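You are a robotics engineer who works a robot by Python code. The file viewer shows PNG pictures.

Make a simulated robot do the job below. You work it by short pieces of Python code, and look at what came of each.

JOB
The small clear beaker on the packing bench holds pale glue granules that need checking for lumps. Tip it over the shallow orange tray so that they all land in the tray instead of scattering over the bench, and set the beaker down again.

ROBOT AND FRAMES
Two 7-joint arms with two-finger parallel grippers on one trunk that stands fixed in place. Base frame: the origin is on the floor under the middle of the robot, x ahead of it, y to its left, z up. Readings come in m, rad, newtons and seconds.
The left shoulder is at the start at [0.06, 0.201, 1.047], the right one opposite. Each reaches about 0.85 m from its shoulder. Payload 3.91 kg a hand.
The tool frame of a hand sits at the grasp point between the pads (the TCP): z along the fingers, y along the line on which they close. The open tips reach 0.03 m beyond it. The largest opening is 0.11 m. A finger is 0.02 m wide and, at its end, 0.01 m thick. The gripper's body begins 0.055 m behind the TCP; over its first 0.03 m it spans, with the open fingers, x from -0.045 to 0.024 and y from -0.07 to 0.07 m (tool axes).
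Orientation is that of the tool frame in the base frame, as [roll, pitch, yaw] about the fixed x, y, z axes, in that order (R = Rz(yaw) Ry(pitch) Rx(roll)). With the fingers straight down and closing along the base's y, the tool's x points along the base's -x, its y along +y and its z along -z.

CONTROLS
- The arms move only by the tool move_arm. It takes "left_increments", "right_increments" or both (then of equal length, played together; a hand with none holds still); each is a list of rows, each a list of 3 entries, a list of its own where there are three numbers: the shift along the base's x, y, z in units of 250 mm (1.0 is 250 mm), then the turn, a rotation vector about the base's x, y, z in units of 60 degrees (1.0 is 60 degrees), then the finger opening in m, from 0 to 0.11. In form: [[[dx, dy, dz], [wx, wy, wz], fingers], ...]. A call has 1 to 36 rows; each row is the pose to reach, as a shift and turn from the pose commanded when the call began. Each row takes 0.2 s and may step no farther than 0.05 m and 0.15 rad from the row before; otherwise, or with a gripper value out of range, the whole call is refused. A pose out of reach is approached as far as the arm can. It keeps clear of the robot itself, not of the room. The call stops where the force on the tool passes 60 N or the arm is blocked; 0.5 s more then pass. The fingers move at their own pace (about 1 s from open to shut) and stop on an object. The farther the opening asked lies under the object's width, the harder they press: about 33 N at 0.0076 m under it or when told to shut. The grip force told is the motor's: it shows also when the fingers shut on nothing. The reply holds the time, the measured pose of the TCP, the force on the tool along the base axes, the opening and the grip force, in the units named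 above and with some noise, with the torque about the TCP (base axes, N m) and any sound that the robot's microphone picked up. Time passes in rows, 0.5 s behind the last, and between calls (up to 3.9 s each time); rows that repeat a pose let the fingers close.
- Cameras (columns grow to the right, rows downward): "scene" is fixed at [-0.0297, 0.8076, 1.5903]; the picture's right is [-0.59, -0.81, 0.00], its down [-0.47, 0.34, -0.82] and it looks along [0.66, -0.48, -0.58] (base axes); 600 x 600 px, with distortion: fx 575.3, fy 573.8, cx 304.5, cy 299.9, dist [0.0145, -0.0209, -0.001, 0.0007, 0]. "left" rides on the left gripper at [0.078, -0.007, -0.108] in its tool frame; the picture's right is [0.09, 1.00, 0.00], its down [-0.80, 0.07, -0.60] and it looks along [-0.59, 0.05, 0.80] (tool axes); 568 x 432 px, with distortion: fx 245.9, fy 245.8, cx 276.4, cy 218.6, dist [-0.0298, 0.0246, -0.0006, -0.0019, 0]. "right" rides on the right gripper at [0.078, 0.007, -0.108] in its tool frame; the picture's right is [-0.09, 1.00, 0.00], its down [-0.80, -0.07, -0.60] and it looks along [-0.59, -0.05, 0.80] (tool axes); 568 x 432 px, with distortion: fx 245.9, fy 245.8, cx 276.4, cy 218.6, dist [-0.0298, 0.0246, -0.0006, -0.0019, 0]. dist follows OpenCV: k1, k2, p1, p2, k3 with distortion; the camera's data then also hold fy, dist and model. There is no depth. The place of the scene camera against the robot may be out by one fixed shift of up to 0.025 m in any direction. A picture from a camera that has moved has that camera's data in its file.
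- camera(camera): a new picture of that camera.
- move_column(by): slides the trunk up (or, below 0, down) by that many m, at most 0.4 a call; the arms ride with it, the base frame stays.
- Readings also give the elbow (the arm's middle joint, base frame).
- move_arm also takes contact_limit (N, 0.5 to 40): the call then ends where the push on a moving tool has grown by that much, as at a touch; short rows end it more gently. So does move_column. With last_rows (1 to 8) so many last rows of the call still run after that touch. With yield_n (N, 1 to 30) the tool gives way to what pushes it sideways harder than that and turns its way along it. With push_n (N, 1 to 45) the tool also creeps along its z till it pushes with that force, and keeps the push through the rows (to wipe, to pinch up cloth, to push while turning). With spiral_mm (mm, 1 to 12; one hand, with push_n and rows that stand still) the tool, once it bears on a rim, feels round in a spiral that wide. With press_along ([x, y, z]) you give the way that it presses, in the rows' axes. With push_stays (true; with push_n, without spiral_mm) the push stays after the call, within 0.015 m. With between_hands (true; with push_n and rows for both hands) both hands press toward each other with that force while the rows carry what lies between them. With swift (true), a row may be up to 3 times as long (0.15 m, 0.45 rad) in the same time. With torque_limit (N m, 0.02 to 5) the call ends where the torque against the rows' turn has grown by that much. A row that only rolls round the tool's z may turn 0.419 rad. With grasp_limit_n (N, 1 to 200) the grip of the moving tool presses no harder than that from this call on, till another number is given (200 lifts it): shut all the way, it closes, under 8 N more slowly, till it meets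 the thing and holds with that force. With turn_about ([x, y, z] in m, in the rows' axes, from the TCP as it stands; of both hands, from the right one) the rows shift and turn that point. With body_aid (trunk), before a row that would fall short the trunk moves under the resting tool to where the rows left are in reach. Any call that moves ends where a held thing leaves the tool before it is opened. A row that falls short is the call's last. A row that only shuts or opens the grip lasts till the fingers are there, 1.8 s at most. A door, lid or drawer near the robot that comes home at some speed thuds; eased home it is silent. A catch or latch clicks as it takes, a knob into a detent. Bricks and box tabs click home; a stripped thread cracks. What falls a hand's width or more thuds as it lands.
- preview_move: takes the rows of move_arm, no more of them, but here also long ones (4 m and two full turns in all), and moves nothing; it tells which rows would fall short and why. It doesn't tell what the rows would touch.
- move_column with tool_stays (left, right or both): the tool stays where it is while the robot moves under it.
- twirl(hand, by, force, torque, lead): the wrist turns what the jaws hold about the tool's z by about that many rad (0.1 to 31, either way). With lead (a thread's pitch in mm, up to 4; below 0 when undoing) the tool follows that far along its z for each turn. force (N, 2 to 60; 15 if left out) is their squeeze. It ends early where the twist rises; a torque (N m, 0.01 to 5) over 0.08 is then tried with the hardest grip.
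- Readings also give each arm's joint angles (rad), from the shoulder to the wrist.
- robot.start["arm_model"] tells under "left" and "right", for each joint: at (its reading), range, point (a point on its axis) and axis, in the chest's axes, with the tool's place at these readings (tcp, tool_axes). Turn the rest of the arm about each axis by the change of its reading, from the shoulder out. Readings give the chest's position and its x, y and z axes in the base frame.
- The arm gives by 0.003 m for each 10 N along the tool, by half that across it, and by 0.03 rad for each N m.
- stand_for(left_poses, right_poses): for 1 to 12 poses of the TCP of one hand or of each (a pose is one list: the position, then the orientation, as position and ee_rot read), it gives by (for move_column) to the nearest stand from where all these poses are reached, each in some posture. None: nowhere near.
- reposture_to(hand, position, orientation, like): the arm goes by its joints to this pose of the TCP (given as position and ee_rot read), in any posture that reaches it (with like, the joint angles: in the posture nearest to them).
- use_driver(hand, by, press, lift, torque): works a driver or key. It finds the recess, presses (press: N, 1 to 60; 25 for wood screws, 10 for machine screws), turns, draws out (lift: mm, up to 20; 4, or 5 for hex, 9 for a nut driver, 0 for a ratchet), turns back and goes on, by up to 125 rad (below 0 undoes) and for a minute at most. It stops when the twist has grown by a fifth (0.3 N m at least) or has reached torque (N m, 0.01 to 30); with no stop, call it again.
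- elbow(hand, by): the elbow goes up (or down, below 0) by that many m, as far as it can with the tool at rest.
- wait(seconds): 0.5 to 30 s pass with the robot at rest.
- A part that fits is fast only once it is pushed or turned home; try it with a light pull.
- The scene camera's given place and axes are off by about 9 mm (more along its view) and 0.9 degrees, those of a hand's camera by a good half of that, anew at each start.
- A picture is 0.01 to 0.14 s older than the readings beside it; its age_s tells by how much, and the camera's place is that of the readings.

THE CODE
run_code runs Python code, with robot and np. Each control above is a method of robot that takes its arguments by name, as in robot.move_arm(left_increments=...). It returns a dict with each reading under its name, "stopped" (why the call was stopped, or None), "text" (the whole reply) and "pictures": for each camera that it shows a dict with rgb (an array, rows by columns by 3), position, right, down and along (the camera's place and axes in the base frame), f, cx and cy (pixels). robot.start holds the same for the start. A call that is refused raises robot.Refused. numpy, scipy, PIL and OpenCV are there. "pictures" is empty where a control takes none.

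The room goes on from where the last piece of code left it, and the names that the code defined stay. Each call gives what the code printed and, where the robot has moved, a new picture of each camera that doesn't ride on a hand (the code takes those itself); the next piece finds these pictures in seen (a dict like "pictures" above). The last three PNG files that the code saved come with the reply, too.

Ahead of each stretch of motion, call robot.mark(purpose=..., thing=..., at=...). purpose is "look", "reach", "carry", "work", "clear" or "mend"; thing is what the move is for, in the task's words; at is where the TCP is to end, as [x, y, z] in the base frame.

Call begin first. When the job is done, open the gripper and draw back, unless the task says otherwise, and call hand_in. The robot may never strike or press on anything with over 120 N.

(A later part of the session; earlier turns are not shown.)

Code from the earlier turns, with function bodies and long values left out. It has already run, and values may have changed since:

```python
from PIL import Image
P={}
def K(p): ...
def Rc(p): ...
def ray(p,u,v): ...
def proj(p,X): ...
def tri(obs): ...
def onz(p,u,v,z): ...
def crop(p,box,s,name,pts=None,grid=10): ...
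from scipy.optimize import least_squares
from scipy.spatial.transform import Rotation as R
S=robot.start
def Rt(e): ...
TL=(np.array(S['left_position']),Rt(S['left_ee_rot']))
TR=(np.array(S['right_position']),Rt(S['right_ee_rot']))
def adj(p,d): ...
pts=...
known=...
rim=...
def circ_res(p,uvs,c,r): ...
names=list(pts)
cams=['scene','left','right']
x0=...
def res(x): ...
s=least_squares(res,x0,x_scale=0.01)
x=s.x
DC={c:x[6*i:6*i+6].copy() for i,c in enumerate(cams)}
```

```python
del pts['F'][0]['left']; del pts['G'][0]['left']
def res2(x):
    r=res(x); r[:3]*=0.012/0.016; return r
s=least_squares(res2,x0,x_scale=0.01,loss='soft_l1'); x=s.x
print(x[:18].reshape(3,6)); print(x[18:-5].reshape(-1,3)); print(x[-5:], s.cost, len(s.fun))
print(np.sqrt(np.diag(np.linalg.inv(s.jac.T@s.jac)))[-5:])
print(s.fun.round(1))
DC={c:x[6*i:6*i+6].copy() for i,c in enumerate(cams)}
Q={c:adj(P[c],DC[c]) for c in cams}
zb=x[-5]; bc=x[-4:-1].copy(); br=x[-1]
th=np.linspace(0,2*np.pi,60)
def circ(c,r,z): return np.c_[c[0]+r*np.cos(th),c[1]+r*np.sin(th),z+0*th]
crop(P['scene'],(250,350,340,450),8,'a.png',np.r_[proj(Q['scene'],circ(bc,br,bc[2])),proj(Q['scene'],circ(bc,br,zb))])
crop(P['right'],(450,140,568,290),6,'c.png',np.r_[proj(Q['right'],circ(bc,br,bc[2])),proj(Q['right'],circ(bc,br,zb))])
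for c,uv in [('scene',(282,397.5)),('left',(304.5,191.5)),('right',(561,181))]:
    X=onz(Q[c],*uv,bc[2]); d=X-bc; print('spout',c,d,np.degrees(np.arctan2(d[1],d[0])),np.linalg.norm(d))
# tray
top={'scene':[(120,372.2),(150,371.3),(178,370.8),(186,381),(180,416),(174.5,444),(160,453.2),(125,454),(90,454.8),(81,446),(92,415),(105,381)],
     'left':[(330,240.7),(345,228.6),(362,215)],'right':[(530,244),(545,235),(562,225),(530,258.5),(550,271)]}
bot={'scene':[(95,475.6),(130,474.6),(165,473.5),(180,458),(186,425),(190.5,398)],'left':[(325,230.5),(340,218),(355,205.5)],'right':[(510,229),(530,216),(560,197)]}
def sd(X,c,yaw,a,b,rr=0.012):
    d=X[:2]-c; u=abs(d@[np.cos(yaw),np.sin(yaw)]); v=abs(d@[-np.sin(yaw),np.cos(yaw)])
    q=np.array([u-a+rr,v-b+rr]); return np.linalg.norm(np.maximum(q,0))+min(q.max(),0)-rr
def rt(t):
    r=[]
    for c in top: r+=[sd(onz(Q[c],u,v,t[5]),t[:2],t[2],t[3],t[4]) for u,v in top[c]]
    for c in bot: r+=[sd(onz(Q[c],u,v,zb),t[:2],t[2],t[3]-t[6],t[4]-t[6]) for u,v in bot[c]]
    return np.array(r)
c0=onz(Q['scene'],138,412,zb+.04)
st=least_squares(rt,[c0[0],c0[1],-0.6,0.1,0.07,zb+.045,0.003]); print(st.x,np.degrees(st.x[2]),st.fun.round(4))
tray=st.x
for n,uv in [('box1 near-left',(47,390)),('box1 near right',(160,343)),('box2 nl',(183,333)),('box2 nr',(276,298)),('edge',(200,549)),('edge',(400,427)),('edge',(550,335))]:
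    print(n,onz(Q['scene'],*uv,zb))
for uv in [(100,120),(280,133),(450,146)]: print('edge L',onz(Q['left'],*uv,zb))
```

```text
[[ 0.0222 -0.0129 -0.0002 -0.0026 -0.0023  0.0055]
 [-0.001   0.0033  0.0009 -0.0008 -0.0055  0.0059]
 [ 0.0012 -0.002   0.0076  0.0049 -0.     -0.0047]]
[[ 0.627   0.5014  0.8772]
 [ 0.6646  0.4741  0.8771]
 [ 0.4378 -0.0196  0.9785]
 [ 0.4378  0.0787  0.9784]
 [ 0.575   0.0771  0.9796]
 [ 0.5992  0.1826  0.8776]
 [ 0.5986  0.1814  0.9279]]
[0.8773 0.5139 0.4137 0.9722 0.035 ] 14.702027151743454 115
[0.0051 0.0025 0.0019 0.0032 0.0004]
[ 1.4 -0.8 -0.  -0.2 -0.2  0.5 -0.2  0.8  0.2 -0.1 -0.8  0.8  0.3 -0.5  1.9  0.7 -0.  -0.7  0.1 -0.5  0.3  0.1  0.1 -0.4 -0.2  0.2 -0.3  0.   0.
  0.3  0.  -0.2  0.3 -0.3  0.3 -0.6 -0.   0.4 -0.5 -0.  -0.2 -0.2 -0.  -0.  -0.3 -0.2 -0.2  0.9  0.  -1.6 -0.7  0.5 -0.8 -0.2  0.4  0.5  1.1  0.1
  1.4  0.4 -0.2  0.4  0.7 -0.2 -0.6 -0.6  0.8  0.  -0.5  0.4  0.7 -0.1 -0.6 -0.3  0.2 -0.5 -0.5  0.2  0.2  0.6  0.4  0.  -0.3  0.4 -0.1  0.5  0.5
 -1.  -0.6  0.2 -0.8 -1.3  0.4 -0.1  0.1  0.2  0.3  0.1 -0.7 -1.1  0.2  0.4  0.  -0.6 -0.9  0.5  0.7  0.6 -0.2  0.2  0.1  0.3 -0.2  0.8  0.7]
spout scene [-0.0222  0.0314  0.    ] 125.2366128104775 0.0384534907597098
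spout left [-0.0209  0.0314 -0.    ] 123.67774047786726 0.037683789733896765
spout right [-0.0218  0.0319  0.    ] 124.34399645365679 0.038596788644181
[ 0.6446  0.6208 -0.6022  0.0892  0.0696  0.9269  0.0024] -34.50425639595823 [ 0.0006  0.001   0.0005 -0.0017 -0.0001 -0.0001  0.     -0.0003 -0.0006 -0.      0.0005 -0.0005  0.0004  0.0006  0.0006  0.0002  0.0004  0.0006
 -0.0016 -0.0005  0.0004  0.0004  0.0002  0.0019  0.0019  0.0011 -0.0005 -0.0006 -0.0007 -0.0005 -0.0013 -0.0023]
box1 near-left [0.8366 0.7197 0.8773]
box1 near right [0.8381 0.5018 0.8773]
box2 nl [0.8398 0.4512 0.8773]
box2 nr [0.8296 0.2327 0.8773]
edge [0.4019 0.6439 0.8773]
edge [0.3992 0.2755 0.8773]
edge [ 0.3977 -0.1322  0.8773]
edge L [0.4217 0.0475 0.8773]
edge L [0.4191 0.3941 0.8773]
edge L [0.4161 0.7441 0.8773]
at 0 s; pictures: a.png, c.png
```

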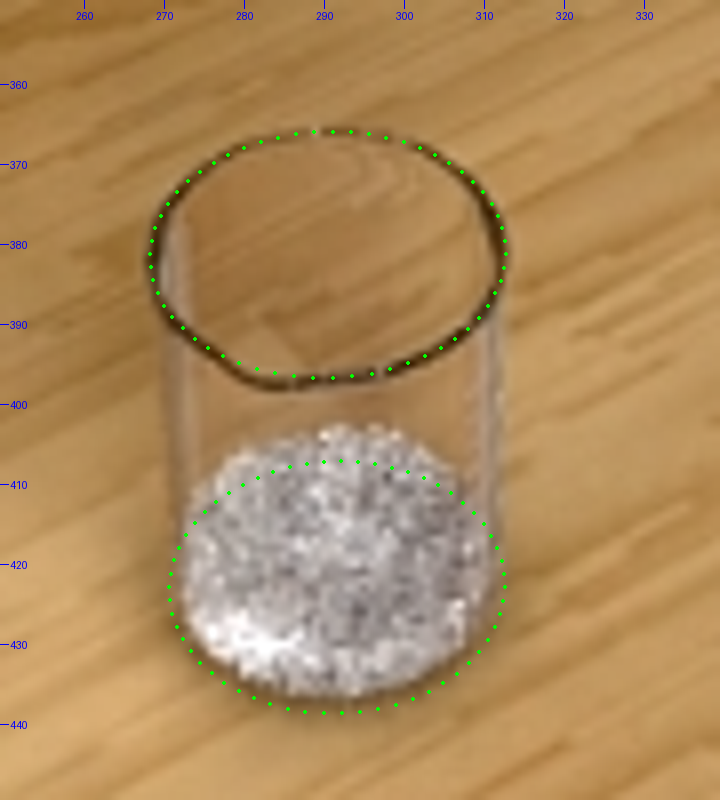

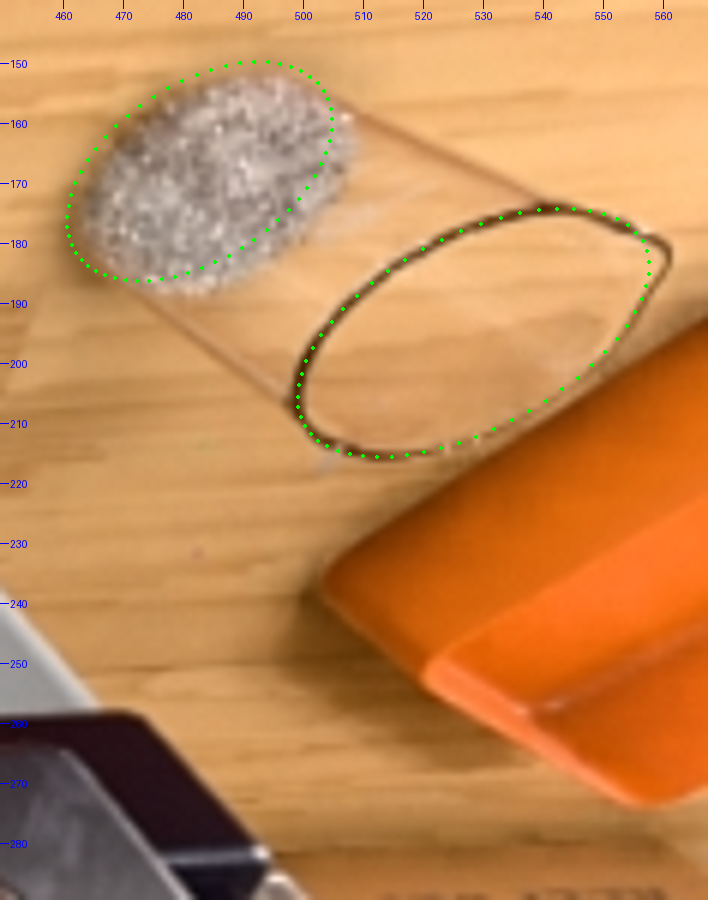

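```python
from scipy.spatial.transform import Slerp
AM=S['arm_model']['left']
def fk(q,ch=None):
    ch=np.array(S['chest position']) if ch is None else ch
    CA=np.array(S['chest axes']).T
    M=np.eye(3);t=np.zeros(3);ps=[];ax=[]
    for i in range(7):
        p=np.array(AM['point'][i]);a=np.array(AM['axis'][i]);a=a/np.linalg.norm(a)
        ps.append(ch+CA@(M@p+t));ax.append(CA@M@a)
        Ri=R.from_rotvec(a*(q[i]-AM['at'][i])).as_matrix()
        t=M@(p-Ri@p)+t;M=M@Ri
    return ch+CA@(M@np.array(AM['tcp'])+t),CA@M@np.array(AM['tool_axes']).T,np.array(ps),np.array(ax)
def graspR(yaw,pitch,up):
    y,p=np.radians([yaw,pitch]); z=np.array([np.cos(y)*np.cos(p),np.sin(y)*np.cos(p),-np.sin(p)])
    xx=np.array([np.cos(y)*np.sin(p),np.sin(y)*np.sin(p),np.cos(p)])*(1 if up else -1)
    return np.c_[xx,np.cross(z,xx),z]
def rows_from(poses,p0,R0):
    return [[list(map(float,(p-p0)/0.25)),list(map(float,R.from_matrix(M@R0.T).as_rotvec()/np.radians(60))),float(w)] for p,M,w in poses]
def Rz(d): return R.from_euler('z',d,degrees=True).as_matrix()
SP=124.4
def tiltR(dirn,t):
    a=np.radians(dirn); return R.from_rotvec(np.array([-np.sin(a),np.cos(a),0])*np.radians(t)).as_matrix()@Rz(dirn-SP)
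lip0=np.array([bc[0]+0.038*np.cos(np.radians(SP)),bc[1]+0.038*np.sin(np.radians(SP)),bc[2]])
def track(q,poses,n=6):
    q=np.array(q,float);out=[]
    for p,M,w in poses:
        pa,Ma,_,_=fk(q); sl=Slerp([0,1],R.from_matrix([Ma,M]))
        for u in np.linspace(0,1,n+1)[1:]:
            pt=pa+(p-pa)*u;Mt=sl(u).as_matrix()
            for it in range(4):
                pc,Mc,ps,ax=fk(q);e=np.r_[pt-pc,R.from_matrix(Mt@Mc.T).as_rotvec()]
                J=np.r_[np.cross(ax,pc-ps).T,ax.T]
                q=q+J.T@np.linalg.solve(J@J.T+1e-5*np.eye(6),e)
        out.append(q.copy())
    return np.array(out)
def cand(yaw,pitch,up,dirn):
    G=graspR(yaw,pitch,up); g=np.array([bc[0],bc[1],zb+0.052])
    pre=g-0.10*G[:,2]+[0,0,0.02]
    sl=Slerp([0,1],R.from_matrix([TL[1],G]))
    po=[(TL[0]+(pre-TL[0])*u,sl(u).as_matrix(),.11) for u in np.linspace(0,1,11)[1:]]+[(g,G,.11),(g+[0,0,.07],G,.11)]
    for t,h in [(20,.16),(45,.14),(70,.11),(90,.085),(105,.075),(120,.07),(130,.07)]:
        T=tiltR(dirn,t); L=np.array([tray[0],tray[1],zb+h])-0.015*np.array([np.cos(np.radians(dirn)),np.sin(np.radians(dirn)),0])
        po.append((L+T@(g-lip0),T@G,.11))
    return po
for c in [(35,15,1,125),(50,15,1,125),(50,15,1,140),(35,30,0,125),(50,30,0,125)]:
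    po=cand(*c); qs=track(S['left_joint angles'],po)
    print(c); print(qs[[4,9,10,12,15,18]].round(2)); print('elbow',[fk(q)[2][3].round(2) for q in qs[[9,10,18]]])
    try:
        r=robot.preview_move(left_increments=rows_from(po,*TL)); print(r['text'] if isinstance(r,dict) else r)
    except robot.Refused as e: print('ref',e)
print(r)
```

```text
(35, 15, 1, 125)
[[ 0.03  0.04  0.2   1.95 -1.19  1.38 -0.57]
 [ 0.21  0.47 -0.01  2.46 -2.69  1.32 -0.37]
 [ 0.32  0.66 -0.07  2.13 -2.83  1.17 -0.35]
 [ 0.52  0.77  0.04  1.27 -2.92  0.41 -0.16]
 [ 1.1   1.07  0.97  1.27 -3.54  0.49  0.8 ]
 [ 1.26  1.36  1.39  1.25 -3.83  0.48  1.27]]
elbow [array([0.21, 0.33, 1.32]), array([0.26, 0.35, 1.27]), array([0.16, 0.52, 1.01])]
every row is in reach
(50, 15, 1, 125)
[[ 0.01  0.15  0.2   1.83 -1.12  1.53 -0.52]
 [ 0.02  0.59  0.04  2.3  -2.21  1.45 -0.43]
 [ 0.19  0.73 -0.06  2.05 -2.44  1.27 -0.42]
 [ 0.38  0.8  -0.05  1.2  -2.18  0.52 -0.71]
 [ 1.05  0.94  0.9   1.24 -2.83  0.28  0.33]
 [ 1.3   1.34  1.52  1.22 -3.04  0.15  0.53]]
elbow [array([0.25, 0.3 , 1.31]), array([0.28, 0.33, 1.27]), array([0.15, 0.53, 1.01])]
every row is in reach
(50, 15, 1, 140)
[[ 0.01  0.15  0.2   1.83 -1.12  1.53 -0.52]
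 [ 0.02  0.59  0.04  2.3  -2.21  1.45 -0.43]
 [ 0.19  0.73 -0.06  2.05 -2.44  1.27 -0.42]
 [ 0.33  0.94 -0.    0.95 -1.86  0.78 -0.96]
 [ 0.72  0.86  0.43  1.19 -2.65  0.49  0.6 ]
 [ 1.12  1.06  1.    1.27 -3.31  0.57  1.32]]
elbow [array([0.25, 0.3 , 1.31]), array([0.28, 0.33, 1.27]), array([0.19, 0.51, 1.11])]
every row is in reach
(35, 30, 0, 125)
[[ 0.22 -0.2   0.08  1.91 -0.56  0.9   0.29]
 [ 0.4   0.21  0.27  2.35 -2.32  0.84  2.36]
 [ 0.51  0.53  0.2   2.08 -2.57  0.84  2.46]
 [ 0.38  0.74 -0.23  1.15 -1.97 -0.04  2.18]
 [ 1.25  1.33  1.45  1.14 -2.19 -0.04  2.11]
 [ 1.26  1.59  1.68  1.09 -2.02 -0.3   2.25]]
elbow [array([0.12, 0.34, 1.35]), array([0.21, 0.38, 1.29]), array([0.16, 0.5 , 0.93])]
every row is in reach
(50, 30, 0, 125)
[[ 0.2  -0.15  0.15  1.9  -0.71  0.97  0.57]
 [ 0.17  0.36  0.24  2.22 -1.96  1.13  2.33]
 [ 0.33  0.6   0.13  2.01 -2.23  1.01  2.43]
 [ 0.52  0.77  0.2   1.08 -1.47  0.45  1.58]
 [ 1.2   1.14  1.26  1.12 -0.94  0.14  1.24]
 [ 1.25  1.65  1.96  1.06 -0.78  0.29  0.94]]
elbow [array([0.18, 0.33, 1.34]), array([0.24, 0.35, 1.29]), array([0.17, 0.49, 0.91])]
every row is in reach
{'stopped': None, 'text': 'every row is in reach', 'every row is in reach': '', 'pictures': {}}
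at 0 s; pictures: scene
```

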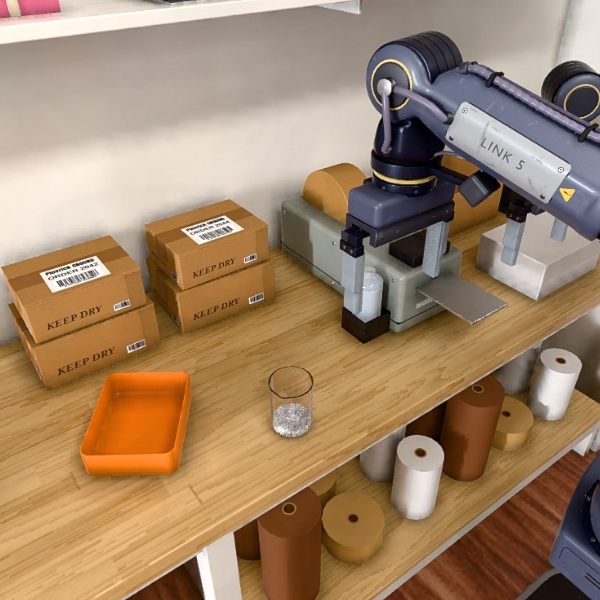

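```python
def box(xr,yr,zr,n=7):
    g=np.array(np.meshgrid(np.linspace(*xr,n),np.linspace(*yr,n),np.linspace(*zr,n))).reshape(3,-1).T; return g
def hand_pts(w):
    H=[box((-.045,.024),(-.07,.07),(-.085,-.055),11),box((-.045,.03),(-.065,.065),(-.115,-.085)),box((.055,.1),(-.03,.02),(-.135,-.09))]
    for sg in (1,-1):
        H+=[box((-.01,.01),(sg*w/2,sg*(w/2+.01)),(0,.03)),box((-.011,.011),(sg*w/2,sg*(w/2+.016)),(-.055,.012),9)]
    H+=[np.c_[.047*np.cos(th),.047*np.sin(th),z+0*th] for z in np.linspace(-.115,-.16,5)]
    H+=[np.c_[.065*np.cos(th),.065*np.sin(th),z+0*th] for z in np.linspace(-.165,-.25,6)]
    return np.vstack(H)
def tray_dist(X):
    d=X[:,:2]-tray[:2]; u=np.abs(d@[np.cos(tray[2]),np.sin(tray[2])]); v=np.abs(d@[-np.sin(tray[2]),np.cos(tray[2])])
    s_=np.abs(np.maximum(u-tray[3],v-tray[4])); dz=X[:,2]-tray[5]
    return min(np.hypot(s_,np.maximum(dz,0)).min(),(X[:,2]-zb-.003).min())
bk=np.vstack([circ(bc,br+.001,z) for z in np.linspace(zb,bc[2],30)])
for yaw in (45,55,62):
  G=graspR(yaw,15,1); g=np.array([bc[0],bc[1],zb+.048]); H=np.vstack([g+hand_pts(.07)@G.T,bk])
  for dirn in (130,145):
    o=[]
    for t in (45,60,75,85,95,105,115,125,135):
        T=tiltR(dirn,t); X=(H-lip0)@T.T; L=np.r_[tray[:2]-0.015*np.array([np.cos(np.radians(dirn)),np.sin(np.radians(dirn))]),zb]
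        h=.2
        while tray_dist(X+L+[0,0,h])>.012: h-=.001
        o.append(round(h,3))
    print(yaw,dirn,o)
def ease(n,a=.25):
    u=(np.arange(n*20)+.5)/(n*20); v=np.minimum(1,np.minimum(u,1-u)/a); v=np.sin(v*np.pi/2); s_=np.cumsum(v); return (s_/s_[-1])[19::20]
G=graspR(56,15,1); g=np.array([bc[0],bc[1],zb+.048])
pre=g-0.075*G[:,2]+[0,0,.012]
def bez(ps,u):
    ps=[np.array(p,float) for p in ps]
    while len(ps)>1: ps=[a+(b-a)*u for a,b in zip(ps[:-1],ps[1:])]
    return ps[0]
sl=Slerp([0,1],R.from_matrix([TL[1],G]))
reach=[(bez([TL[0],TL[0]+[.05,.02,-.11],pre+[-.015,.0,.07],pre],u),sl(min(u,1)).as_matrix(),.11) for u in ease(24)]
qs=track(S['left_joint angles'],reach,2)
from scipy.spatial import cKDTree
RH=cKDTree(TR[0]+hand_pts(.11)@TR[1].T); BK=cKDTree(bk)
for (p,M,w),q in list(zip(reach,qs))[1::2]:
    X=p+hand_pts(.11)@M.T; ps=fk(q)[2]; fa=np.linspace(ps[3],ps[5],20)
    print(p.round(3),q.round(2),'rh',RH.query(X)[0].min().round(3),(RH.query(fa)[0].min()-.055).round(3),'bk',BK.query(X)[0].min().round(3),'z',(X[:,2].min()-zb).round(3))
print(robot.preview_move(left_increments=rows_from(reach+[(g,G,.11)],*TL))['text'])
```

```text
45 130 [0.125, 0.106, 0.089, 0.085, 0.081, 0.08, 0.077, 0.087, 0.1]
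45 145 [0.126, 0.113, 0.096, 0.086, 0.081, 0.079, 0.077, 0.087, 0.099]
55 130 [0.125, 0.106, 0.08, 0.073, 0.071, 0.069, 0.066, 0.075, 0.089]
55 145 [0.125, 0.103, 0.079, 0.073, 0.071, 0.069, 0.067, 0.077, 0.09]
62 130 [0.125, 0.106, 0.08, 0.066, 0.062, 0.057, 0.056, 0.069, 0.083]
62 145 [0.125, 0.103, 0.079, 0.073, 0.066, 0.06, 0.058, 0.07, 0.084]
[0.347 0.385 1.249] [ 0.16 -0.    0.07  1.23 -0.4   1.88 -0.26] rh 0.188 0.201 bk 0.277 z 0.34
[0.358 0.388 1.226] [ 0.14  0.03  0.09  1.3  -0.51  1.82 -0.34] rh 0.173 0.183 bk 0.253 z 0.31
[0.373 0.388 1.193] [ 0.12  0.07  0.11  1.41 -0.65  1.74 -0.42] rh 0.137 0.155 bk 0.219 z 0.27
[0.39  0.386 1.159] [ 0.09  0.12  0.13  1.53 -0.8   1.65 -0.47] rh 0.104 0.125 bk 0.183 z 0.231
[0.406 0.382 1.125] [ 0.06  0.18  0.15  1.65 -0.96  1.57 -0.5 ] rh 0.067 0.089 bk 0.148 z 0.195
[0.421 0.376 1.092] [ 0.04  0.25  0.15  1.76 -1.13  1.5  -0.5 ] rh 0.034 0.057 bk 0.114 z 0.162
[0.436 0.37  1.061] [ 0.01  0.34  0.15  1.86 -1.31  1.45 -0.49] rh 0.017 0.038 bk 0.084 z 0.134
[0.448 0.364 1.031] [-0.01  0.43  0.13  1.95 -1.5   1.42 -0.47] rh 0.036 0.023 bk 0.053 z 0.109
[0.459 0.358 1.003] [-0.02  0.52  0.09  2.03 -1.7   1.41 -0.44] rh 0.046 0.029 bk 0.024 z 0.089
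[0.468 0.355 0.979] [-0.02  0.61  0.04  2.1  -1.91  1.42 -0.43] rh 0.046 0.044 bk 0.021 z 0.069
[0.472 0.354 0.962] [-0.02  0.67 -0.    2.15 -2.07  1.43 -0.43] rh 0.069 0.057 bk 0.029 z 0.055
[0.473 0.354 0.957] [-0.02  0.69 -0.02  2.16 -2.13  1.44 -0.43] rh 0.079 0.062 bk 0.033 z 0.05
every row is in reach
at 0 s; pictures: scene
```

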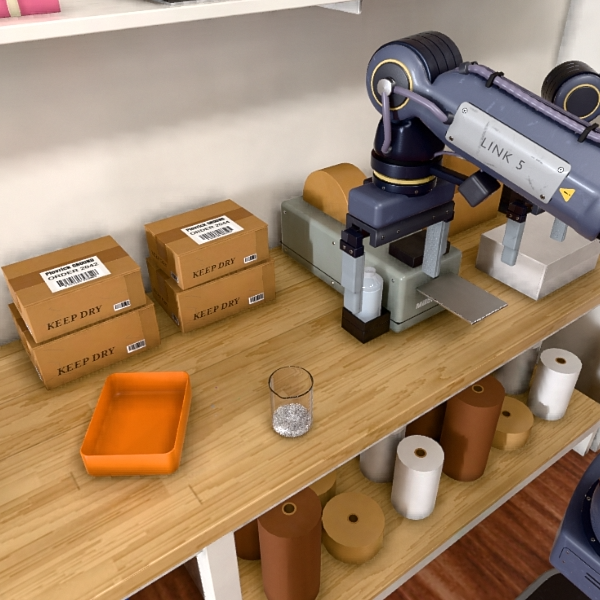

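```python
G=graspR(56,13,1); g=np.array([bc[0],bc[1],zb+.050])
pre=g-0.07*G[:,2]+[0,0,.010]
def mk(c1,c2,dev):
    sl=Slerp([0,1],R.from_matrix([TL[1],G]))
    return [(bez([TL[0],TL[0]+c1,pre+c2,pre],u),R.from_rotvec(np.array(dev)*4*u*(1-u)).as_matrix()@sl(min(u,1)).as_matrix(),.11) for u in ease(25)]
HP=hand_pts(.11)
def ev(reach,show=False):
    qs=track(S['left_joint angles'],reach,1); o=[]
    for (p,M,w),q in zip(reach,qs):
        X=p+HP@M.T; ps=fk(q)[2]; fa=np.linspace(ps[3],ps[5],20)
        o.append([RH.query(X)[0].min(),RH.query(fa)[0].min()-.055,BK.query(X)[0].min(),X[:,2].min()-zb])
        if show: print(p.round(3),q.round(2),np.round(o[-1],3))
    return np.min(o,0).round(3)
for c1,c2,dev in [([.05,.03,-.11],[-.02,0,.07],[-.2,0,0]),([.05,.05,-.11],[-.02,0.01,.08],[-.2,0,0]),([.04,.03,-.11],[-.03,0,.07],[-.3,0,0]),([.04,.04,-.11],[-.03,0,.07],[-.22,-.1,0])]:
    print(c1,c2,dev,ev(mk(c1,c2,dev)))
reach=mk([.04,.04,-.11],[-.03,0,.07],[-.22,-.1,0]); ev(reach,True)
def steps(po,p0,R0):
    a=[(p0,R0,0)]+list(po)
    return max(np.linalg.norm(x[0]-y[0]) for x,y in zip(a,a[1:])),max(R.from_matrix(x[1]@y[1].T).magnitude() for x,y in zip(a,a[1:]))
print(steps(reach,*TL))
print(robot.preview_move(left_increments=rows_from(reach+[(g,G,.11)],*TL))['text'])
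```

```text
[0.05, 0.03, -0.11] [-0.02, 0, 0.07] [-0.2, 0, 0] [0.026 0.034 0.016 0.044]
[0.05, 0.05, -0.11] [-0.02, 0.01, 0.08] [-0.2, 0, 0] [0.033 0.038 0.014 0.044]
[0.04, 0.03, -0.11] [-0.03, 0, 0.07] [-0.3, 0, 0] [0.028 0.037 0.015 0.044]
[0.04, 0.04, -0.11] [-0.03, 0, 0.07] [-0.22, -0.1, 0] [0.027 0.035 0.016 0.044]
[0.344 0.385 1.256] [ 0.17 -0.01  0.06  1.21 -0.37  1.89 -0.24] [0.188 0.208 0.283 0.349]
[0.346 0.387 1.25 ] [ 0.17 -0.01  0.06  1.22 -0.38  1.87 -0.27] [0.19  0.207 0.277 0.342]
[0.349 0.389 1.24 ] [ 0.17 -0.    0.06  1.25 -0.4   1.84 -0.32] [0.191 0.205 0.267 0.331]
[0.354 0.392 1.228] [ 0.18  0.01  0.06  1.29 -0.42  1.81 -0.38] [0.189 0.202 0.253 0.317]
[0.36  0.395 1.213] [ 0.17  0.02  0.06  1.33 -0.46  1.76 -0.44] [0.185 0.196 0.237 0.3  ]
[0.367 0.396 1.197] [ 0.17  0.03  0.06  1.38 -0.5   1.7  -0.5 ] [0.177 0.188 0.22  0.281]
[0.374 0.397 1.18 ] [ 0.16  0.04  0.07  1.44 -0.55  1.64 -0.54] [0.165 0.179 0.203 0.262]
[0.381 0.396 1.164] [ 0.16  0.05  0.08  1.5  -0.61  1.57 -0.58] [0.152 0.168 0.185 0.242]
[0.388 0.395 1.147] [ 0.15  0.06  0.09  1.56 -0.67  1.51 -0.6 ] [0.137 0.156 0.168 0.223]
[0.395 0.393 1.131] [ 0.13  0.08  0.1   1.62 -0.74  1.45 -0.61] [0.122 0.144 0.151 0.204]
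[0.402 0.39  1.114] [ 0.12  0.1   0.11  1.68 -0.82  1.39 -0.61] [0.105 0.125 0.134 0.186]
[0.409 0.387 1.098] [ 0.1   0.13  0.11  1.74 -0.91  1.34 -0.6 ] [0.085 0.107 0.118 0.168]
[0.417 0.384 1.083] [ 0.09  0.16  0.12  1.8  -1.01  1.3  -0.58] [0.067 0.091 0.103 0.151]
[0.424 0.38  1.067] [ 0.07  0.19  0.12  1.86 -1.12  1.27 -0.55] [0.051 0.075 0.089 0.135]
[0.431 0.376 1.052] [ 0.05  0.24  0.12  1.91 -1.24  1.25 -0.51] [0.037 0.06  0.076 0.121]
[0.437 0.373 1.037] [ 0.03  0.29  0.11  1.96 -1.36  1.24 -0.47] [0.027 0.047 0.062 0.107]
[0.444 0.369 1.023] [ 0.02  0.35  0.1   2.   -1.48  1.25 -0.43] [0.032 0.037 0.048 0.095]
[0.45  0.366 1.01 ] [ 0.    0.41  0.08  2.04 -1.6   1.27 -0.4 ] [0.054 0.035 0.033 0.085]
[0.456 0.363 0.996] [-0.01  0.47  0.06  2.07 -1.72  1.3  -0.37] [0.054 0.039 0.02  0.076]
[0.462 0.36  0.984] [-0.03  0.54  0.03  2.1  -1.84  1.33 -0.36] [0.048 0.043 0.016 0.07 ]
[0.467 0.359 0.973] [-0.03  0.6   0.    2.12 -1.94  1.37 -0.35] [0.052 0.05  0.017 0.061]
[0.471 0.358 0.965] [-0.04  0.66 -0.03  2.14 -2.03  1.4  -0.36] [0.066 0.055 0.022 0.053]
[0.473 0.357 0.958] [-0.04  0.7  -0.05  2.15 -2.1   1.43 -0.37] [0.078 0.059 0.027 0.048]
[0.475 0.357 0.954] [-0.04  0.72 -0.07  2.15 -2.14  1.44 -0.38] [0.086 0.061 0.029 0.045]
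[0.476 0.357 0.953] [-0.04  0.73 -0.08  2.16 -2.15  1.45 -0.38] [0.089 0.062 0.03  0.044]
(np.float64(0.018040877072879567), 0.137618231555487)
every row is in reach
at 0 s; pictures: scene
```

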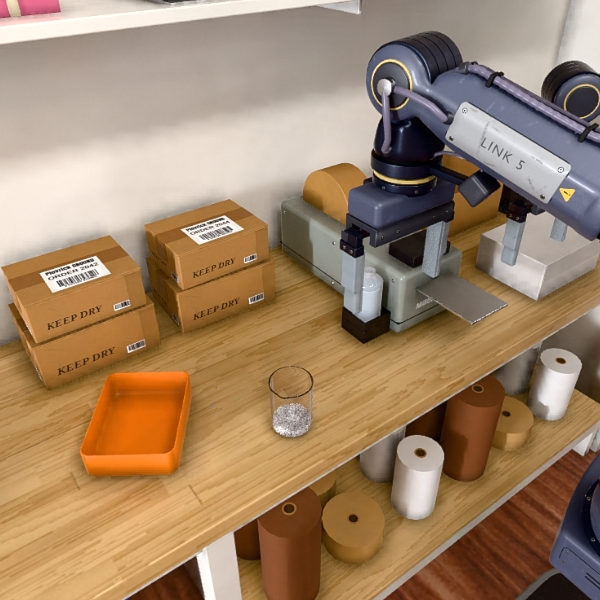

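```python
G=graspR(49,15,1); g=np.array([bc[0],bc[1],zb+.050])
pre=g-0.082*G[:,2]+[0,0,.008]
reach=mk([.04,.04,-.11],[-.025,0,.07],[-.2,-.05,0]); e=ev(reach); print(e,steps(reach,*TL))
pv=robot.preview_move(left_increments=rows_from(reach,*TL))['text']; print(pv)
assert e.min()>0.02 and 'every row' in pv
cur=[TL[0].copy(),TL[1].copy()]
def go(po,**kw):
    r=robot.move_arm(left_increments=rows_from(po,*cur),**kw)
    if r['stopped']: cur[:]=[np.array(r['left_position']),Rt(r['left_ee_rot'])]
    else: cur[:]=[po[-1][0].copy(),po[-1][1].copy()]
    print(r['text']); print('err',np.array(r['left_position'])-po[-1][0],R.from_matrix(Rt(r['left_ee_rot'])@po[-1][1].T).as_rotvec())
    return r
def snap(c,name=None,s=2):
    p=robot.camera(camera=c)['pictures'][c]
    if name:
        im=Image.fromarray(p['rgb']); im.resize((im.width*s,im.height*s),Image.LANCZOS).save(name)
    return p
robot.mark(purpose='reach',thing='small clear beaker',at=[float(v) for v in g])
r1=go(reach)
L1=snap('left','l.png')
```

```text
[0.023 0.037 0.025 0.05 ] (np.float64(0.017649042007406014), 0.13710331490733912)
every row is in reach
time: 6.0
left_position: [0.4602, 0.3527, 0.9579]
left_ee_rot: [3.14, -1.306, 0.85]
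left_ft_force: [-0.2, -0.5, 0.3]
left_wrist_torque: [-0.01, 0.0, -0.01]
left_width: 0.1101
left_gripper_force: 0.0
left_joint angles: [-0.003, 0.634, -0.066, 2.288, -2.297, 1.398, -0.365]
left_elbow: [0.2576, 0.292, 1.3044]
right_position: [0.3732, 0.0545, 1.1809]
right_ee_rot: [-3.139, -0.002, 3.139]
right_ft_force: [0.1, -0.2, 0.3]
right_wrist_torque: [0.01, 0.0, 0.02]
right_width: 0.1099
right_gripper_force: 0.1
right_joint angles: [-0.916, 0.52, -0.101, 1.257, -0.187, 1.627, 0.836]
right_elbow: [0.1624, -0.1762, 1.3699]
left joints allow a turn about the tool's z of: [2.967, -4.189]
trunk travel left (down, up): [-0.491, 0.099]
chest position: [0.001, 0.0009, 1.0468]
chest axes: [[1.0, 0.0, -0.0016], [0.0, 1.0, -0.0007], [0.0016, 0.0007, 1.0]]
err [-0.0017 -0.0012  0.0014] [-0.0025  0.0017 -0.0067]
at 6 s; pictures: scene, l.png
```

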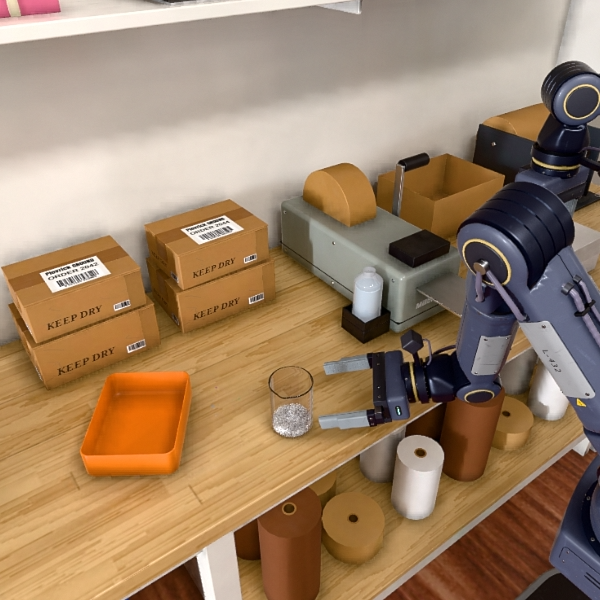

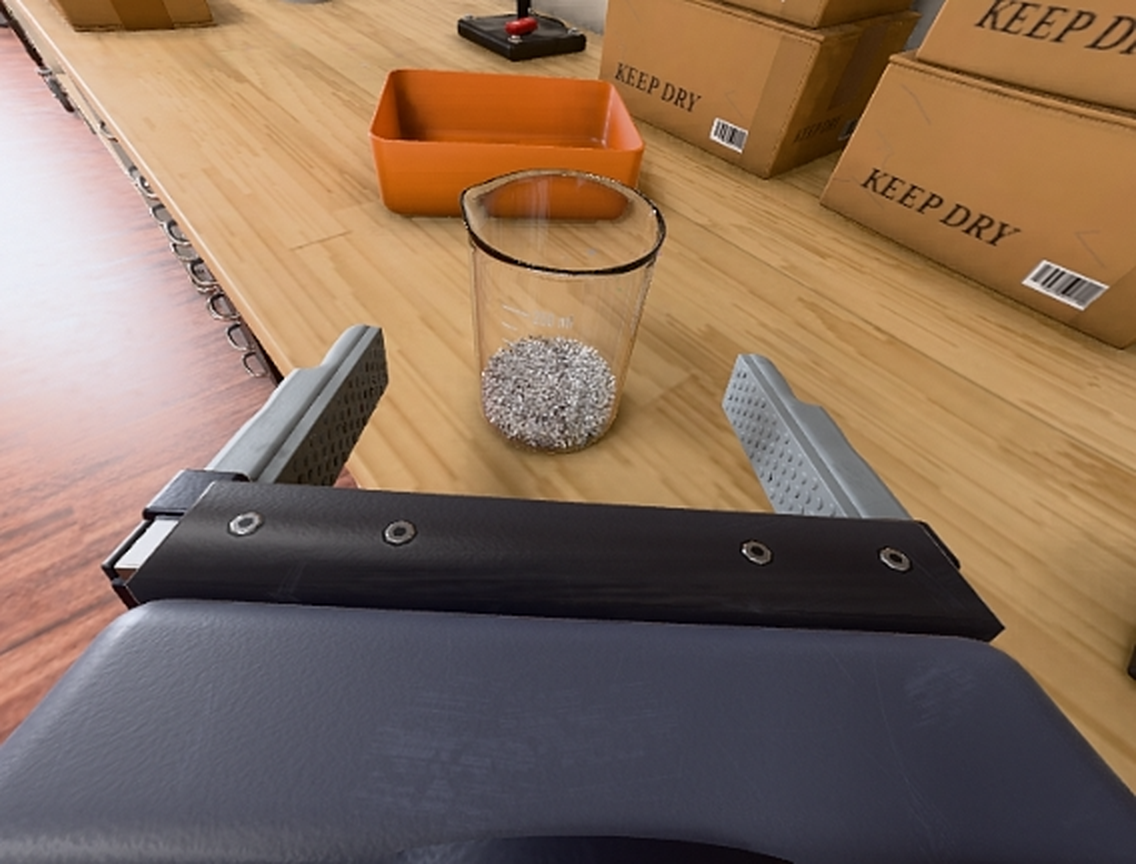

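```python
def tray_out(z,ins=0,rr=.012):
    o=[]
    a,b=tray[3]-ins,tray[4]-ins
    for k,(sx,sy) in enumerate([(1,1),(-1,1),(-1,-1),(1,-1)]):
        for t in np.linspace(0,np.pi/2,4)+k*np.pi/2: o.append([sx*(a-rr)+rr*np.cos(t),sy*(b-rr)+rr*np.sin(t)])
    o=np.array(o+[o[0]]); o=np.vstack([np.linspace(p,q,max(1,int(np.linalg.norm(p-q)/.008)),endpoint=False) for p,q in zip(o,o[1:])])
    c,s_=np.cos(tray[2]),np.sin(tray[2]); o=o@np.array([[c,s_],[-s_,c]])+tray[:2]
    return np.c_[o,np.full(len(o),z)]
q1=adj(L1,DC['left'])
crop(L1,(175,25,345,235),6,'a.png',proj(q1,np.vstack([circ(bc,br,bc[2]),circ(bc,br,zb),tray_out(tray[5]),tray_out(zb,tray[6])])))
SC1=seen['scene']; T1=(np.array(r1['left_position']),Rt(r1['left_ee_rot']))
tips=np.array([[a,b,.03] for a in (-.01,.01) for b in (-.065,-.055,.055,.065)])
crop(SC1,(300,320,480,450),6,'b.png',proj(Q['scene'],T1[0]+np.vstack([tips,[[.078,-.007,-.108]]])@T1[1].T))
```

```text
at 6 s; pictures: a.png, b.png
```

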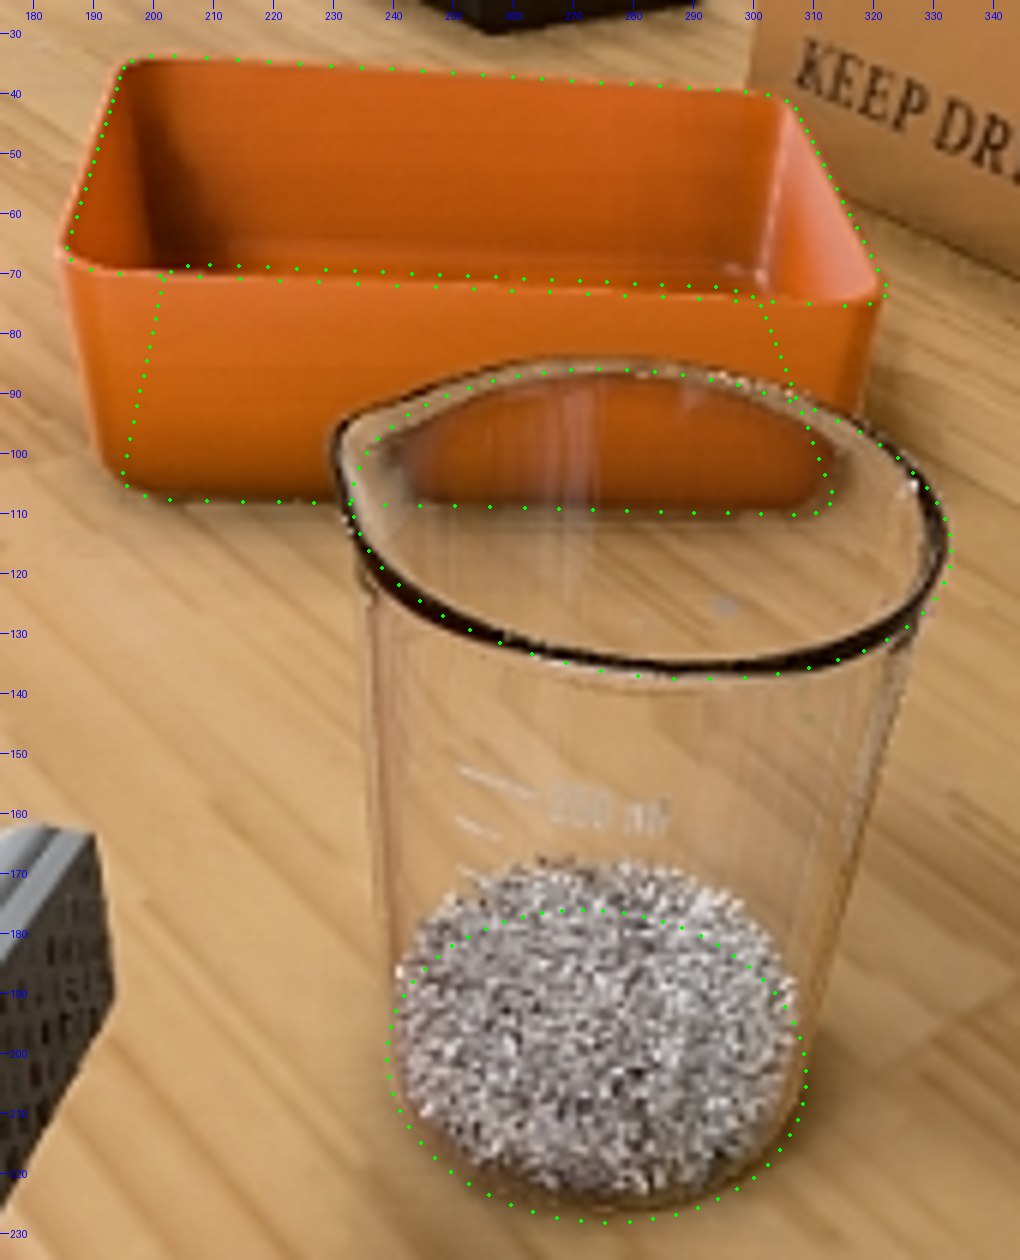

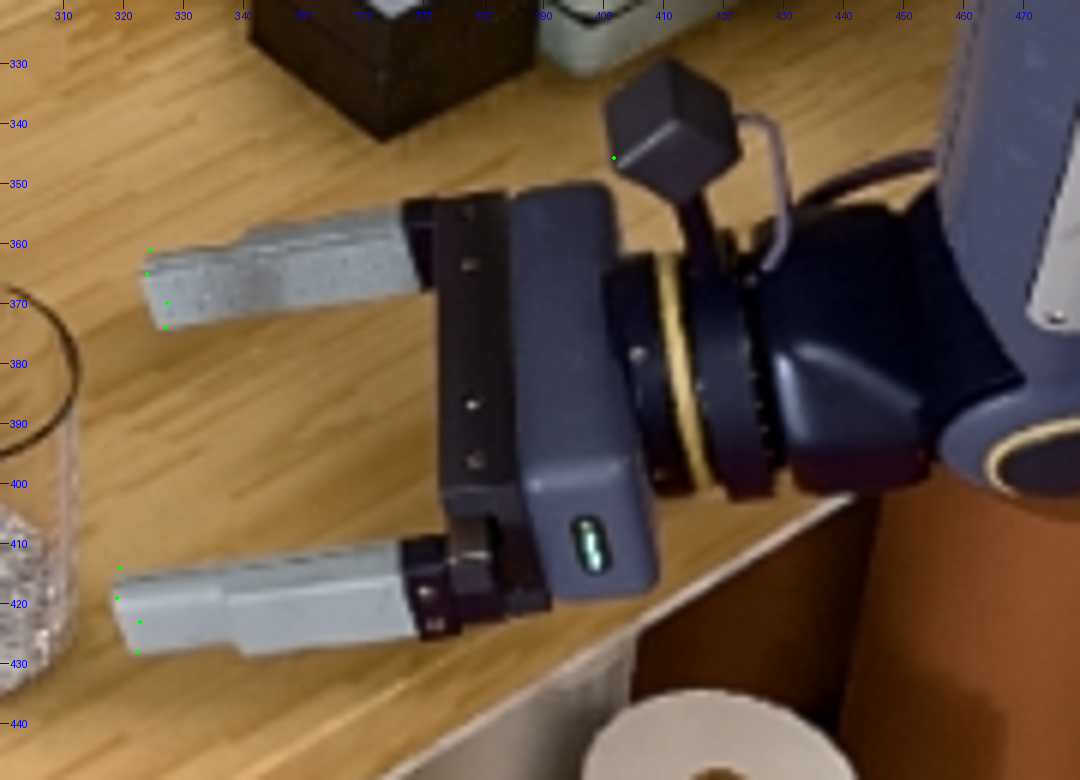

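```python
bc=bc+np.array([0,.0005,.0005])
G0=cur[1].copy(); p0=cur[0].copy()
G=graspR(59,14,1); g=np.array([bc[0],bc[1],zb+.050])
sl=Slerp([0,1],R.from_matrix([G0,G]))
po=[(bez([p0,g-0.035*graspR(55,14,1)[:,2],g],u),sl(min(1,u)).as_matrix(),.11) for u in ease(8,.4)]
print([BK.query(p+HP@M.T)[0].min().round(3) for p,M,w in po],[((p+HP@M.T)[:,2].min()-zb).round(3) for p,M,w in po])
po+=[(g,G,0.0)]
r2=go(po,grasp_limit_n=20)
L2=snap('left','l.png')
```

```text
[np.float64(0.034), np.float64(0.028), np.float64(0.021), np.float64(0.018), np.float64(0.018), np.float64(0.018), np.float64(0.014), np.float64(0.011)] [np.float64(0.048), np.float64(0.043), np.float64(0.037), np.float64(0.032), np.float64(0.027), np.float64(0.023), np.float64(0.02), np.float64(0.02)]
time: 9.9
left_position: [0.5131, 0.4139, 0.9286]
left_ee_rot: [-3.123, -1.325, 1.011]
left_ft_force: [-1.1, 0.6, -0.2]
left_wrist_torque: [0.02, -0.01, 0.02]
left_width: 0.0694
left_gripper_force: 19.4
left_joint angles: [0.093, 0.782, -0.101, 1.981, -2.222, 1.332, -0.436]
left_elbow: [0.2955, 0.3041, 1.2672]
right_position: [0.3732, 0.0546, 1.1809]
right_ee_rot: [-3.139, -0.002, 3.139]
right_ft_force: [0.3, 0.2, 0.4]
right_wrist_torque: [0.03, 0.01, -0.03]
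right_width: 0.1099
right_gripper_force: 0.1
right_joint angles: [-0.916, 0.52, -0.099, 1.255, -0.187, 1.628, 0.836]
right_elbow: [0.1638, -0.1761, 1.3666]
left joints allow a turn about the tool's z of: [2.793, -4.189]
trunk travel left (down, up): [-0.491, 0.099]
chest position: [0.0011, 0.001, 1.0463]
chest axes: [[1.0, 0.0, -0.0017], [0.0, 1.0, -0.0008], [0.0017, 0.0008, 1.0]]
err [-0.0008 -0.0003  0.0013] [ 0.0011  0.0046 -0.0007]
at 10 s; pictures: scene, l.png
```

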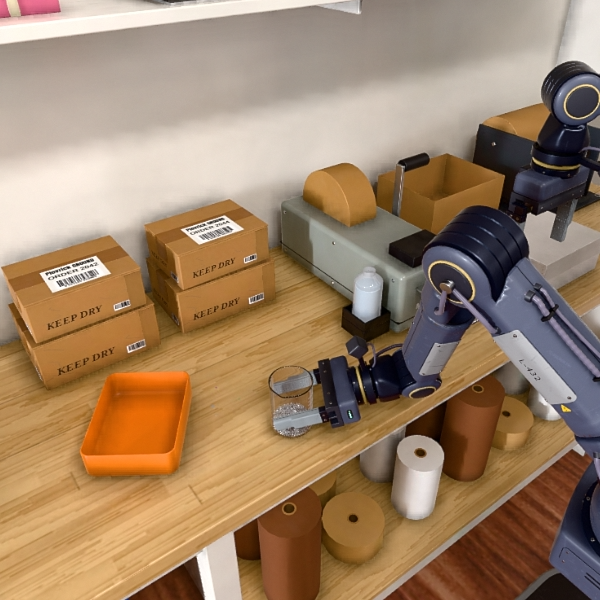

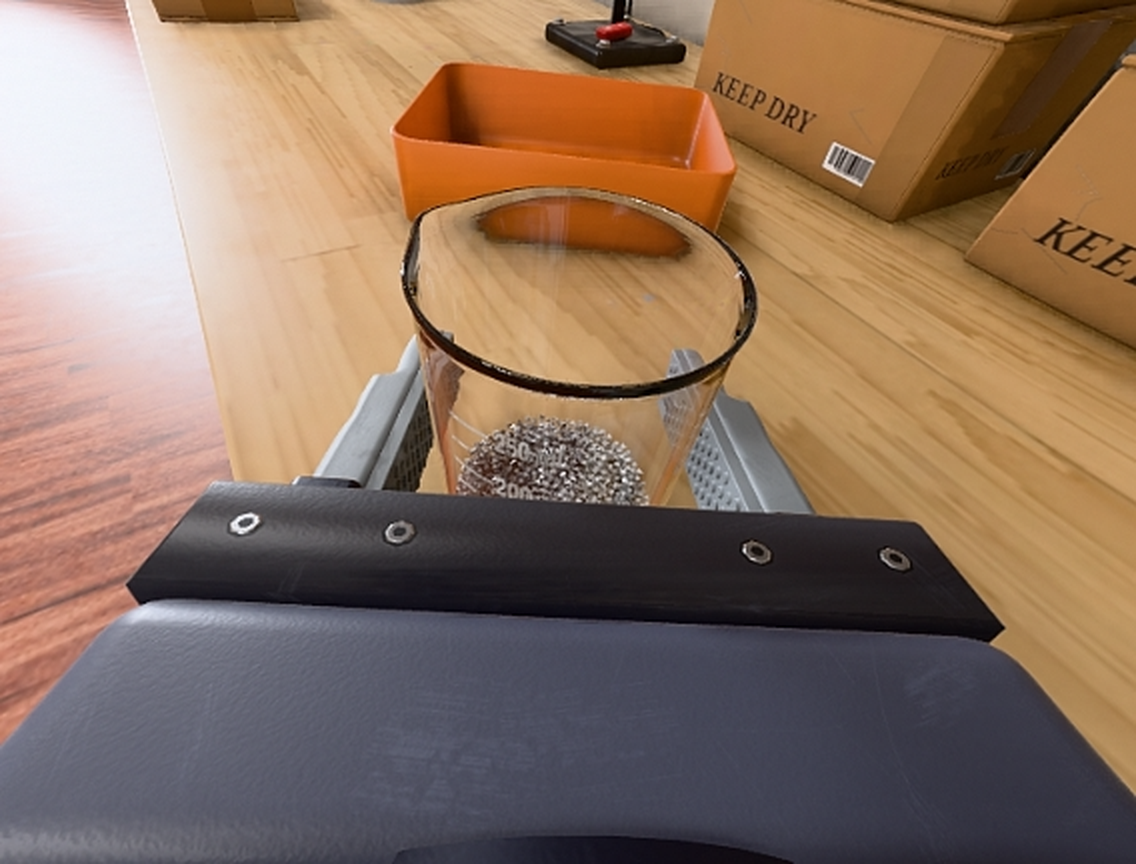

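```python
gm=np.array(r2['left_position']); Gm=Rt(r2['left_ee_rot'])
lip0=np.array([bc[0]+0.038*np.cos(np.radians(SP)),bc[1]+0.038*np.sin(np.radians(SP)),bc[2]])
def hand2(w=.07):
    H=[box((-.026,.026),(-.06,.06),(-.075,-.055),11),box((-.045,.026),(-.062,.062),(-.105,-.073),9),box((.063,.112),(-.026,.012),(-.142,-.095))]
    for sg in (1,-1):
        H+=[box((-.01,.01),(sg*w/2,sg*(w/2+.01)),(0,.031)),box((-.011,.011),(sg*w/2,sg*(w/2+.016)),(-.055,.006),9)]
    H+=[np.c_[.045*np.cos(th),.045*np.sin(th),z+0*th] for z in np.linspace(-.105,-.16,5)]
    H+=[np.c_[.062*np.cos(th),.062*np.sin(th),z+0*th] for z in np.linspace(-.165,-.25,6)]
    return np.vstack(H)
H=np.vstack([gm+hand2()@Gm.T,bk,[lip0]]); HT=(H-gm)@Gm
for dirn,off in ((130,.012),(138,.012),(145,.012),(138,.022)):
    o=[]
    for t in (45,60,75,85,95,105,115,120,125,130,135):
        T=tiltR(dirn,t); X=(H-lip0)@T.T; L=np.r_[tray[:2]-off*np.array([np.cos(np.radians(dirn)),np.sin(np.radians(dirn))]),zb]
        h=.2
        while tray_dist(X+L+[0,0,h])>.008: h-=.001
        o.append(round(h,3))
    print(dirn,off,o)
from scipy.interpolate import PchipInterpolator as PC
DIR=138; dv=np.array([np.cos(np.radians(DIR)),np.sin(np.radians(DIR)),0])
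hf=PC([45,60,75,85,95,105,115,125,135,145],[.128,.104,.082,.070,.063,.060,.061,.072,.086,.10])
def pour(t):
    T=tiltR(DIR,t); L=np.r_[tray[:2],zb+float(hf(t))]-.012*dv
    return (L+T@(gm-lip0),T@Gm,0.0)
pe,Me,_=pour(60)
sl=Slerp([0,1],R.from_matrix([cur[1],Me]))
def sm(u,a,b): v=np.clip((u-a)/(b-a),0,1); return v*v*(3-2*v)
def rotu(u): v=np.clip((u-.15)/.85,0,1); return v**1.35
carry=[(bez([cur[0],cur[0]+[0,0,.11],pe+[-.05,-.06,.045],pe],u),sl(rotu(u)).as_matrix(),0.0) for u in ease(18,.3)]
pr=[pour(60+65*u) for u in ease(28,.15)]
print(steps(carry+pr,*cur))
qs=track(r2['left_joint angles'],carry+pr,1)
for (p,M,w),q in zip(carry+pr,qs):
    X=p+HT@M.T; print(p.round(3),round(np.degrees(np.arccos(min(1,(M@Gm.T)[2,2]))),1),round(tray_dist(X),3),q.round(2))
print(robot.preview_move(left_increments=rows_from((carry+pr)[1::2]+[pour(135)],*cur))['text'])
```

```text
130 0.012 [0.119, 0.102, 0.077, 0.062, 0.054, 0.053, 0.052, 0.058, 0.066, 0.075, 0.087]
138 0.012 [0.119, 0.101, 0.076, 0.061, 0.054, 0.053, 0.055, 0.064, 0.073, 0.081, 0.09]
145 0.012 [0.118, 0.1, 0.075, 0.061, 0.054, 0.053, 0.056, 0.065, 0.073, 0.082, 0.09]
138 0.022 [0.123, 0.095, 0.073, 0.072, 0.065, 0.054, 0.054, 0.063, 0.071, 0.08, 0.088]
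(np.float64(0.022957995964817977), 0.10655768673609751)
[0.514 0.414 0.931] 0.3 -0.001 [ 0.09  0.78 -0.1   1.97 -2.22  1.33 -0.44]
[0.514 0.415 0.94 ] 0.3 0.008 [ 0.09  0.76 -0.1   1.97 -2.21  1.32 -0.46]
[0.517 0.416 0.954] 0.3 0.022 [ 0.08  0.72 -0.1   1.97 -2.2   1.3  -0.5 ]
[0.522 0.42  0.969] 0.3 0.037 [ 0.08  0.68 -0.1   1.95 -2.18  1.27 -0.55]
[0.53  0.427 0.984] 2.1 0.051 [ 0.08  0.65 -0.09  1.92 -2.17  1.23 -0.58]
[0.541 0.436 0.996] 5.3 0.062 [ 0.1   0.62 -0.08  1.88 -2.14  1.18 -0.59]
[0.555 0.446 1.006] 9.2 0.069 [ 0.12  0.61 -0.07  1.82 -2.12  1.12 -0.6 ]
[0.57  0.458 1.013] 13.5 0.075 [ 0.14  0.61 -0.06  1.75 -2.09  1.06 -0.6 ]
[0.586 0.472 1.018] 18.3 0.066 [ 0.17  0.61 -0.04  1.67 -2.06  0.99 -0.59]
[0.603 0.486 1.02 ] 23.4 0.053 [ 0.21  0.63 -0.03  1.58 -2.03  0.92 -0.58]
[0.62  0.501 1.02 ] 28.9 0.041 [ 0.24  0.66 -0.01  1.49 -1.99  0.86 -0.56]
[0.637 0.516 1.018] 34.6 0.031 [ 0.28  0.7   0.    1.39 -1.95  0.79 -0.54]
[0.654 0.531 1.014] 40.5 0.025 [ 0.32  0.73  0.02  1.3  -1.9   0.73 -0.53]
[0.669 0.545 1.009] 46.5 0.024 [ 0.36  0.78  0.05  1.2  -1.85  0.67 -0.51]
[0.681 0.557 1.003] 51.9 0.017 [ 0.39  0.82  0.07  1.12 -1.81  0.62 -0.5 ]
[0.689 0.567 0.997] 56.2 0.012 [ 0.42  0.85  0.09  1.06 -1.77  0.59 -0.49]
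[0.694 0.572 0.993] 59.0 0.011 [ 0.43  0.87  0.1   1.03 -1.75  0.56 -0.48]
[0.695 0.574 0.992] 60.0 0.01 [ 0.44  0.87  0.11  1.01 -1.74  0.56 -0.48]
[0.695 0.574 0.992] 60.5 0.011 [ 0.44  0.87  0.11  1.02 -1.74  0.55 -0.47]
[0.695 0.574 0.991] 61.9 0.011 [ 0.45  0.87  0.11  1.02 -1.75  0.54 -0.44]
[0.695 0.575 0.99 ] 63.9 0.012 [ 0.46  0.86  0.11  1.03 -1.77  0.51 -0.39]
[0.694 0.575 0.988] 66.4 0.012 [ 0.47  0.86  0.12  1.05 -1.79  0.49 -0.33]
[0.694 0.576 0.987] 69.1 0.013 [ 0.48  0.85  0.12  1.06 -1.82  0.46 -0.27]
[0.693 0.576 0.986] 71.7 0.013 [ 0.49  0.85  0.12  1.07 -1.86  0.43 -0.2 ]
[0.692 0.577 0.985] 74.3 0.013 [ 0.5   0.84  0.13  1.08 -1.9   0.41 -0.12]
[0.691 0.578 0.984] 76.9 0.014 [ 0.52  0.84  0.14  1.09 -1.95  0.39 -0.04]
[0.69  0.579 0.983] 79.5 0.014 [ 0.54  0.84  0.16  1.11 -2.01  0.37  0.04]
[0.689 0.58  0.982] 82.1 0.015 [ 0.56  0.83  0.18  1.12 -2.07  0.35  0.13]
[0.688 0.58  0.981] 84.7 0.016 [ 0.59  0.83  0.21  1.13 -2.14  0.34  0.21]
[0.687 0.582 0.981] 87.3 0.017 [ 0.63  0.83  0.26  1.14 -2.22  0.33  0.29]
[0.686 0.583 0.981] 89.9 0.016 [ 0.66  0.83  0.3   1.15 -2.29  0.33  0.37]
[0.685 0.584 0.981] 92.5 0.016 [ 0.7   0.84  0.36  1.16 -2.36  0.33  0.44]
[0.683 0.585 0.982] 95.1 0.015 [ 0.74  0.84  0.41  1.17 -2.42  0.33  0.5 ]
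[0.682 0.586 0.983] 97.7 0.016 [ 0.78  0.85  0.47  1.17 -2.48  0.33  0.55]
[0.68  0.588 0.983] 100.3 0.015 [ 0.83  0.86  0.53  1.18 -2.54  0.33  0.61]
[0.679 0.589 0.984] 102.9 0.015 [ 0.87  0.87  0.59  1.19 -2.6   0.33  0.66]
[0.677 0.591 0.986] 105.5 0.015 [ 0.91  0.88  0.65  1.2  -2.65  0.33  0.7 ]
[0.675 0.592 0.987] 108.1 0.015 [ 0.95  0.9   0.71  1.2  -2.7   0.33  0.74]
[0.674 0.594 0.989] 110.7 0.015 [ 0.98  0.92  0.77  1.21 -2.75  0.33  0.78]
[0.672 0.595 0.99 ] 113.3 0.015 [ 1.02  0.94  0.83  1.22 -2.8   0.33  0.81]
[0.67  0.597 0.992] 115.9 0.012 [ 1.06  0.96  0.89  1.22 -2.84  0.33  0.84]
[0.668 0.598 0.995] 118.6 0.009 [ 1.09  0.97  0.94  1.23 -2.88  0.33  0.87]
[0.667 0.6   0.999] 121.1 0.008 [ 1.11  0.99  0.99  1.23 -2.91  0.33  0.89]
[0.665 0.601 1.003] 123.1 0.008 [ 1.14  1.01  1.03  1.23 -2.93  0.32  0.91]
[0.664 0.602 1.005] 124.5 0.007 [ 1.15  1.02  1.06  1.24 -2.95  0.32  0.92]
[0.664 0.603 1.006] 125.0 0.007 [ 1.15  1.02  1.07  1.24 -2.95  0.32  0.93]
every row is in reach
at 10 s; pictures: scene
```

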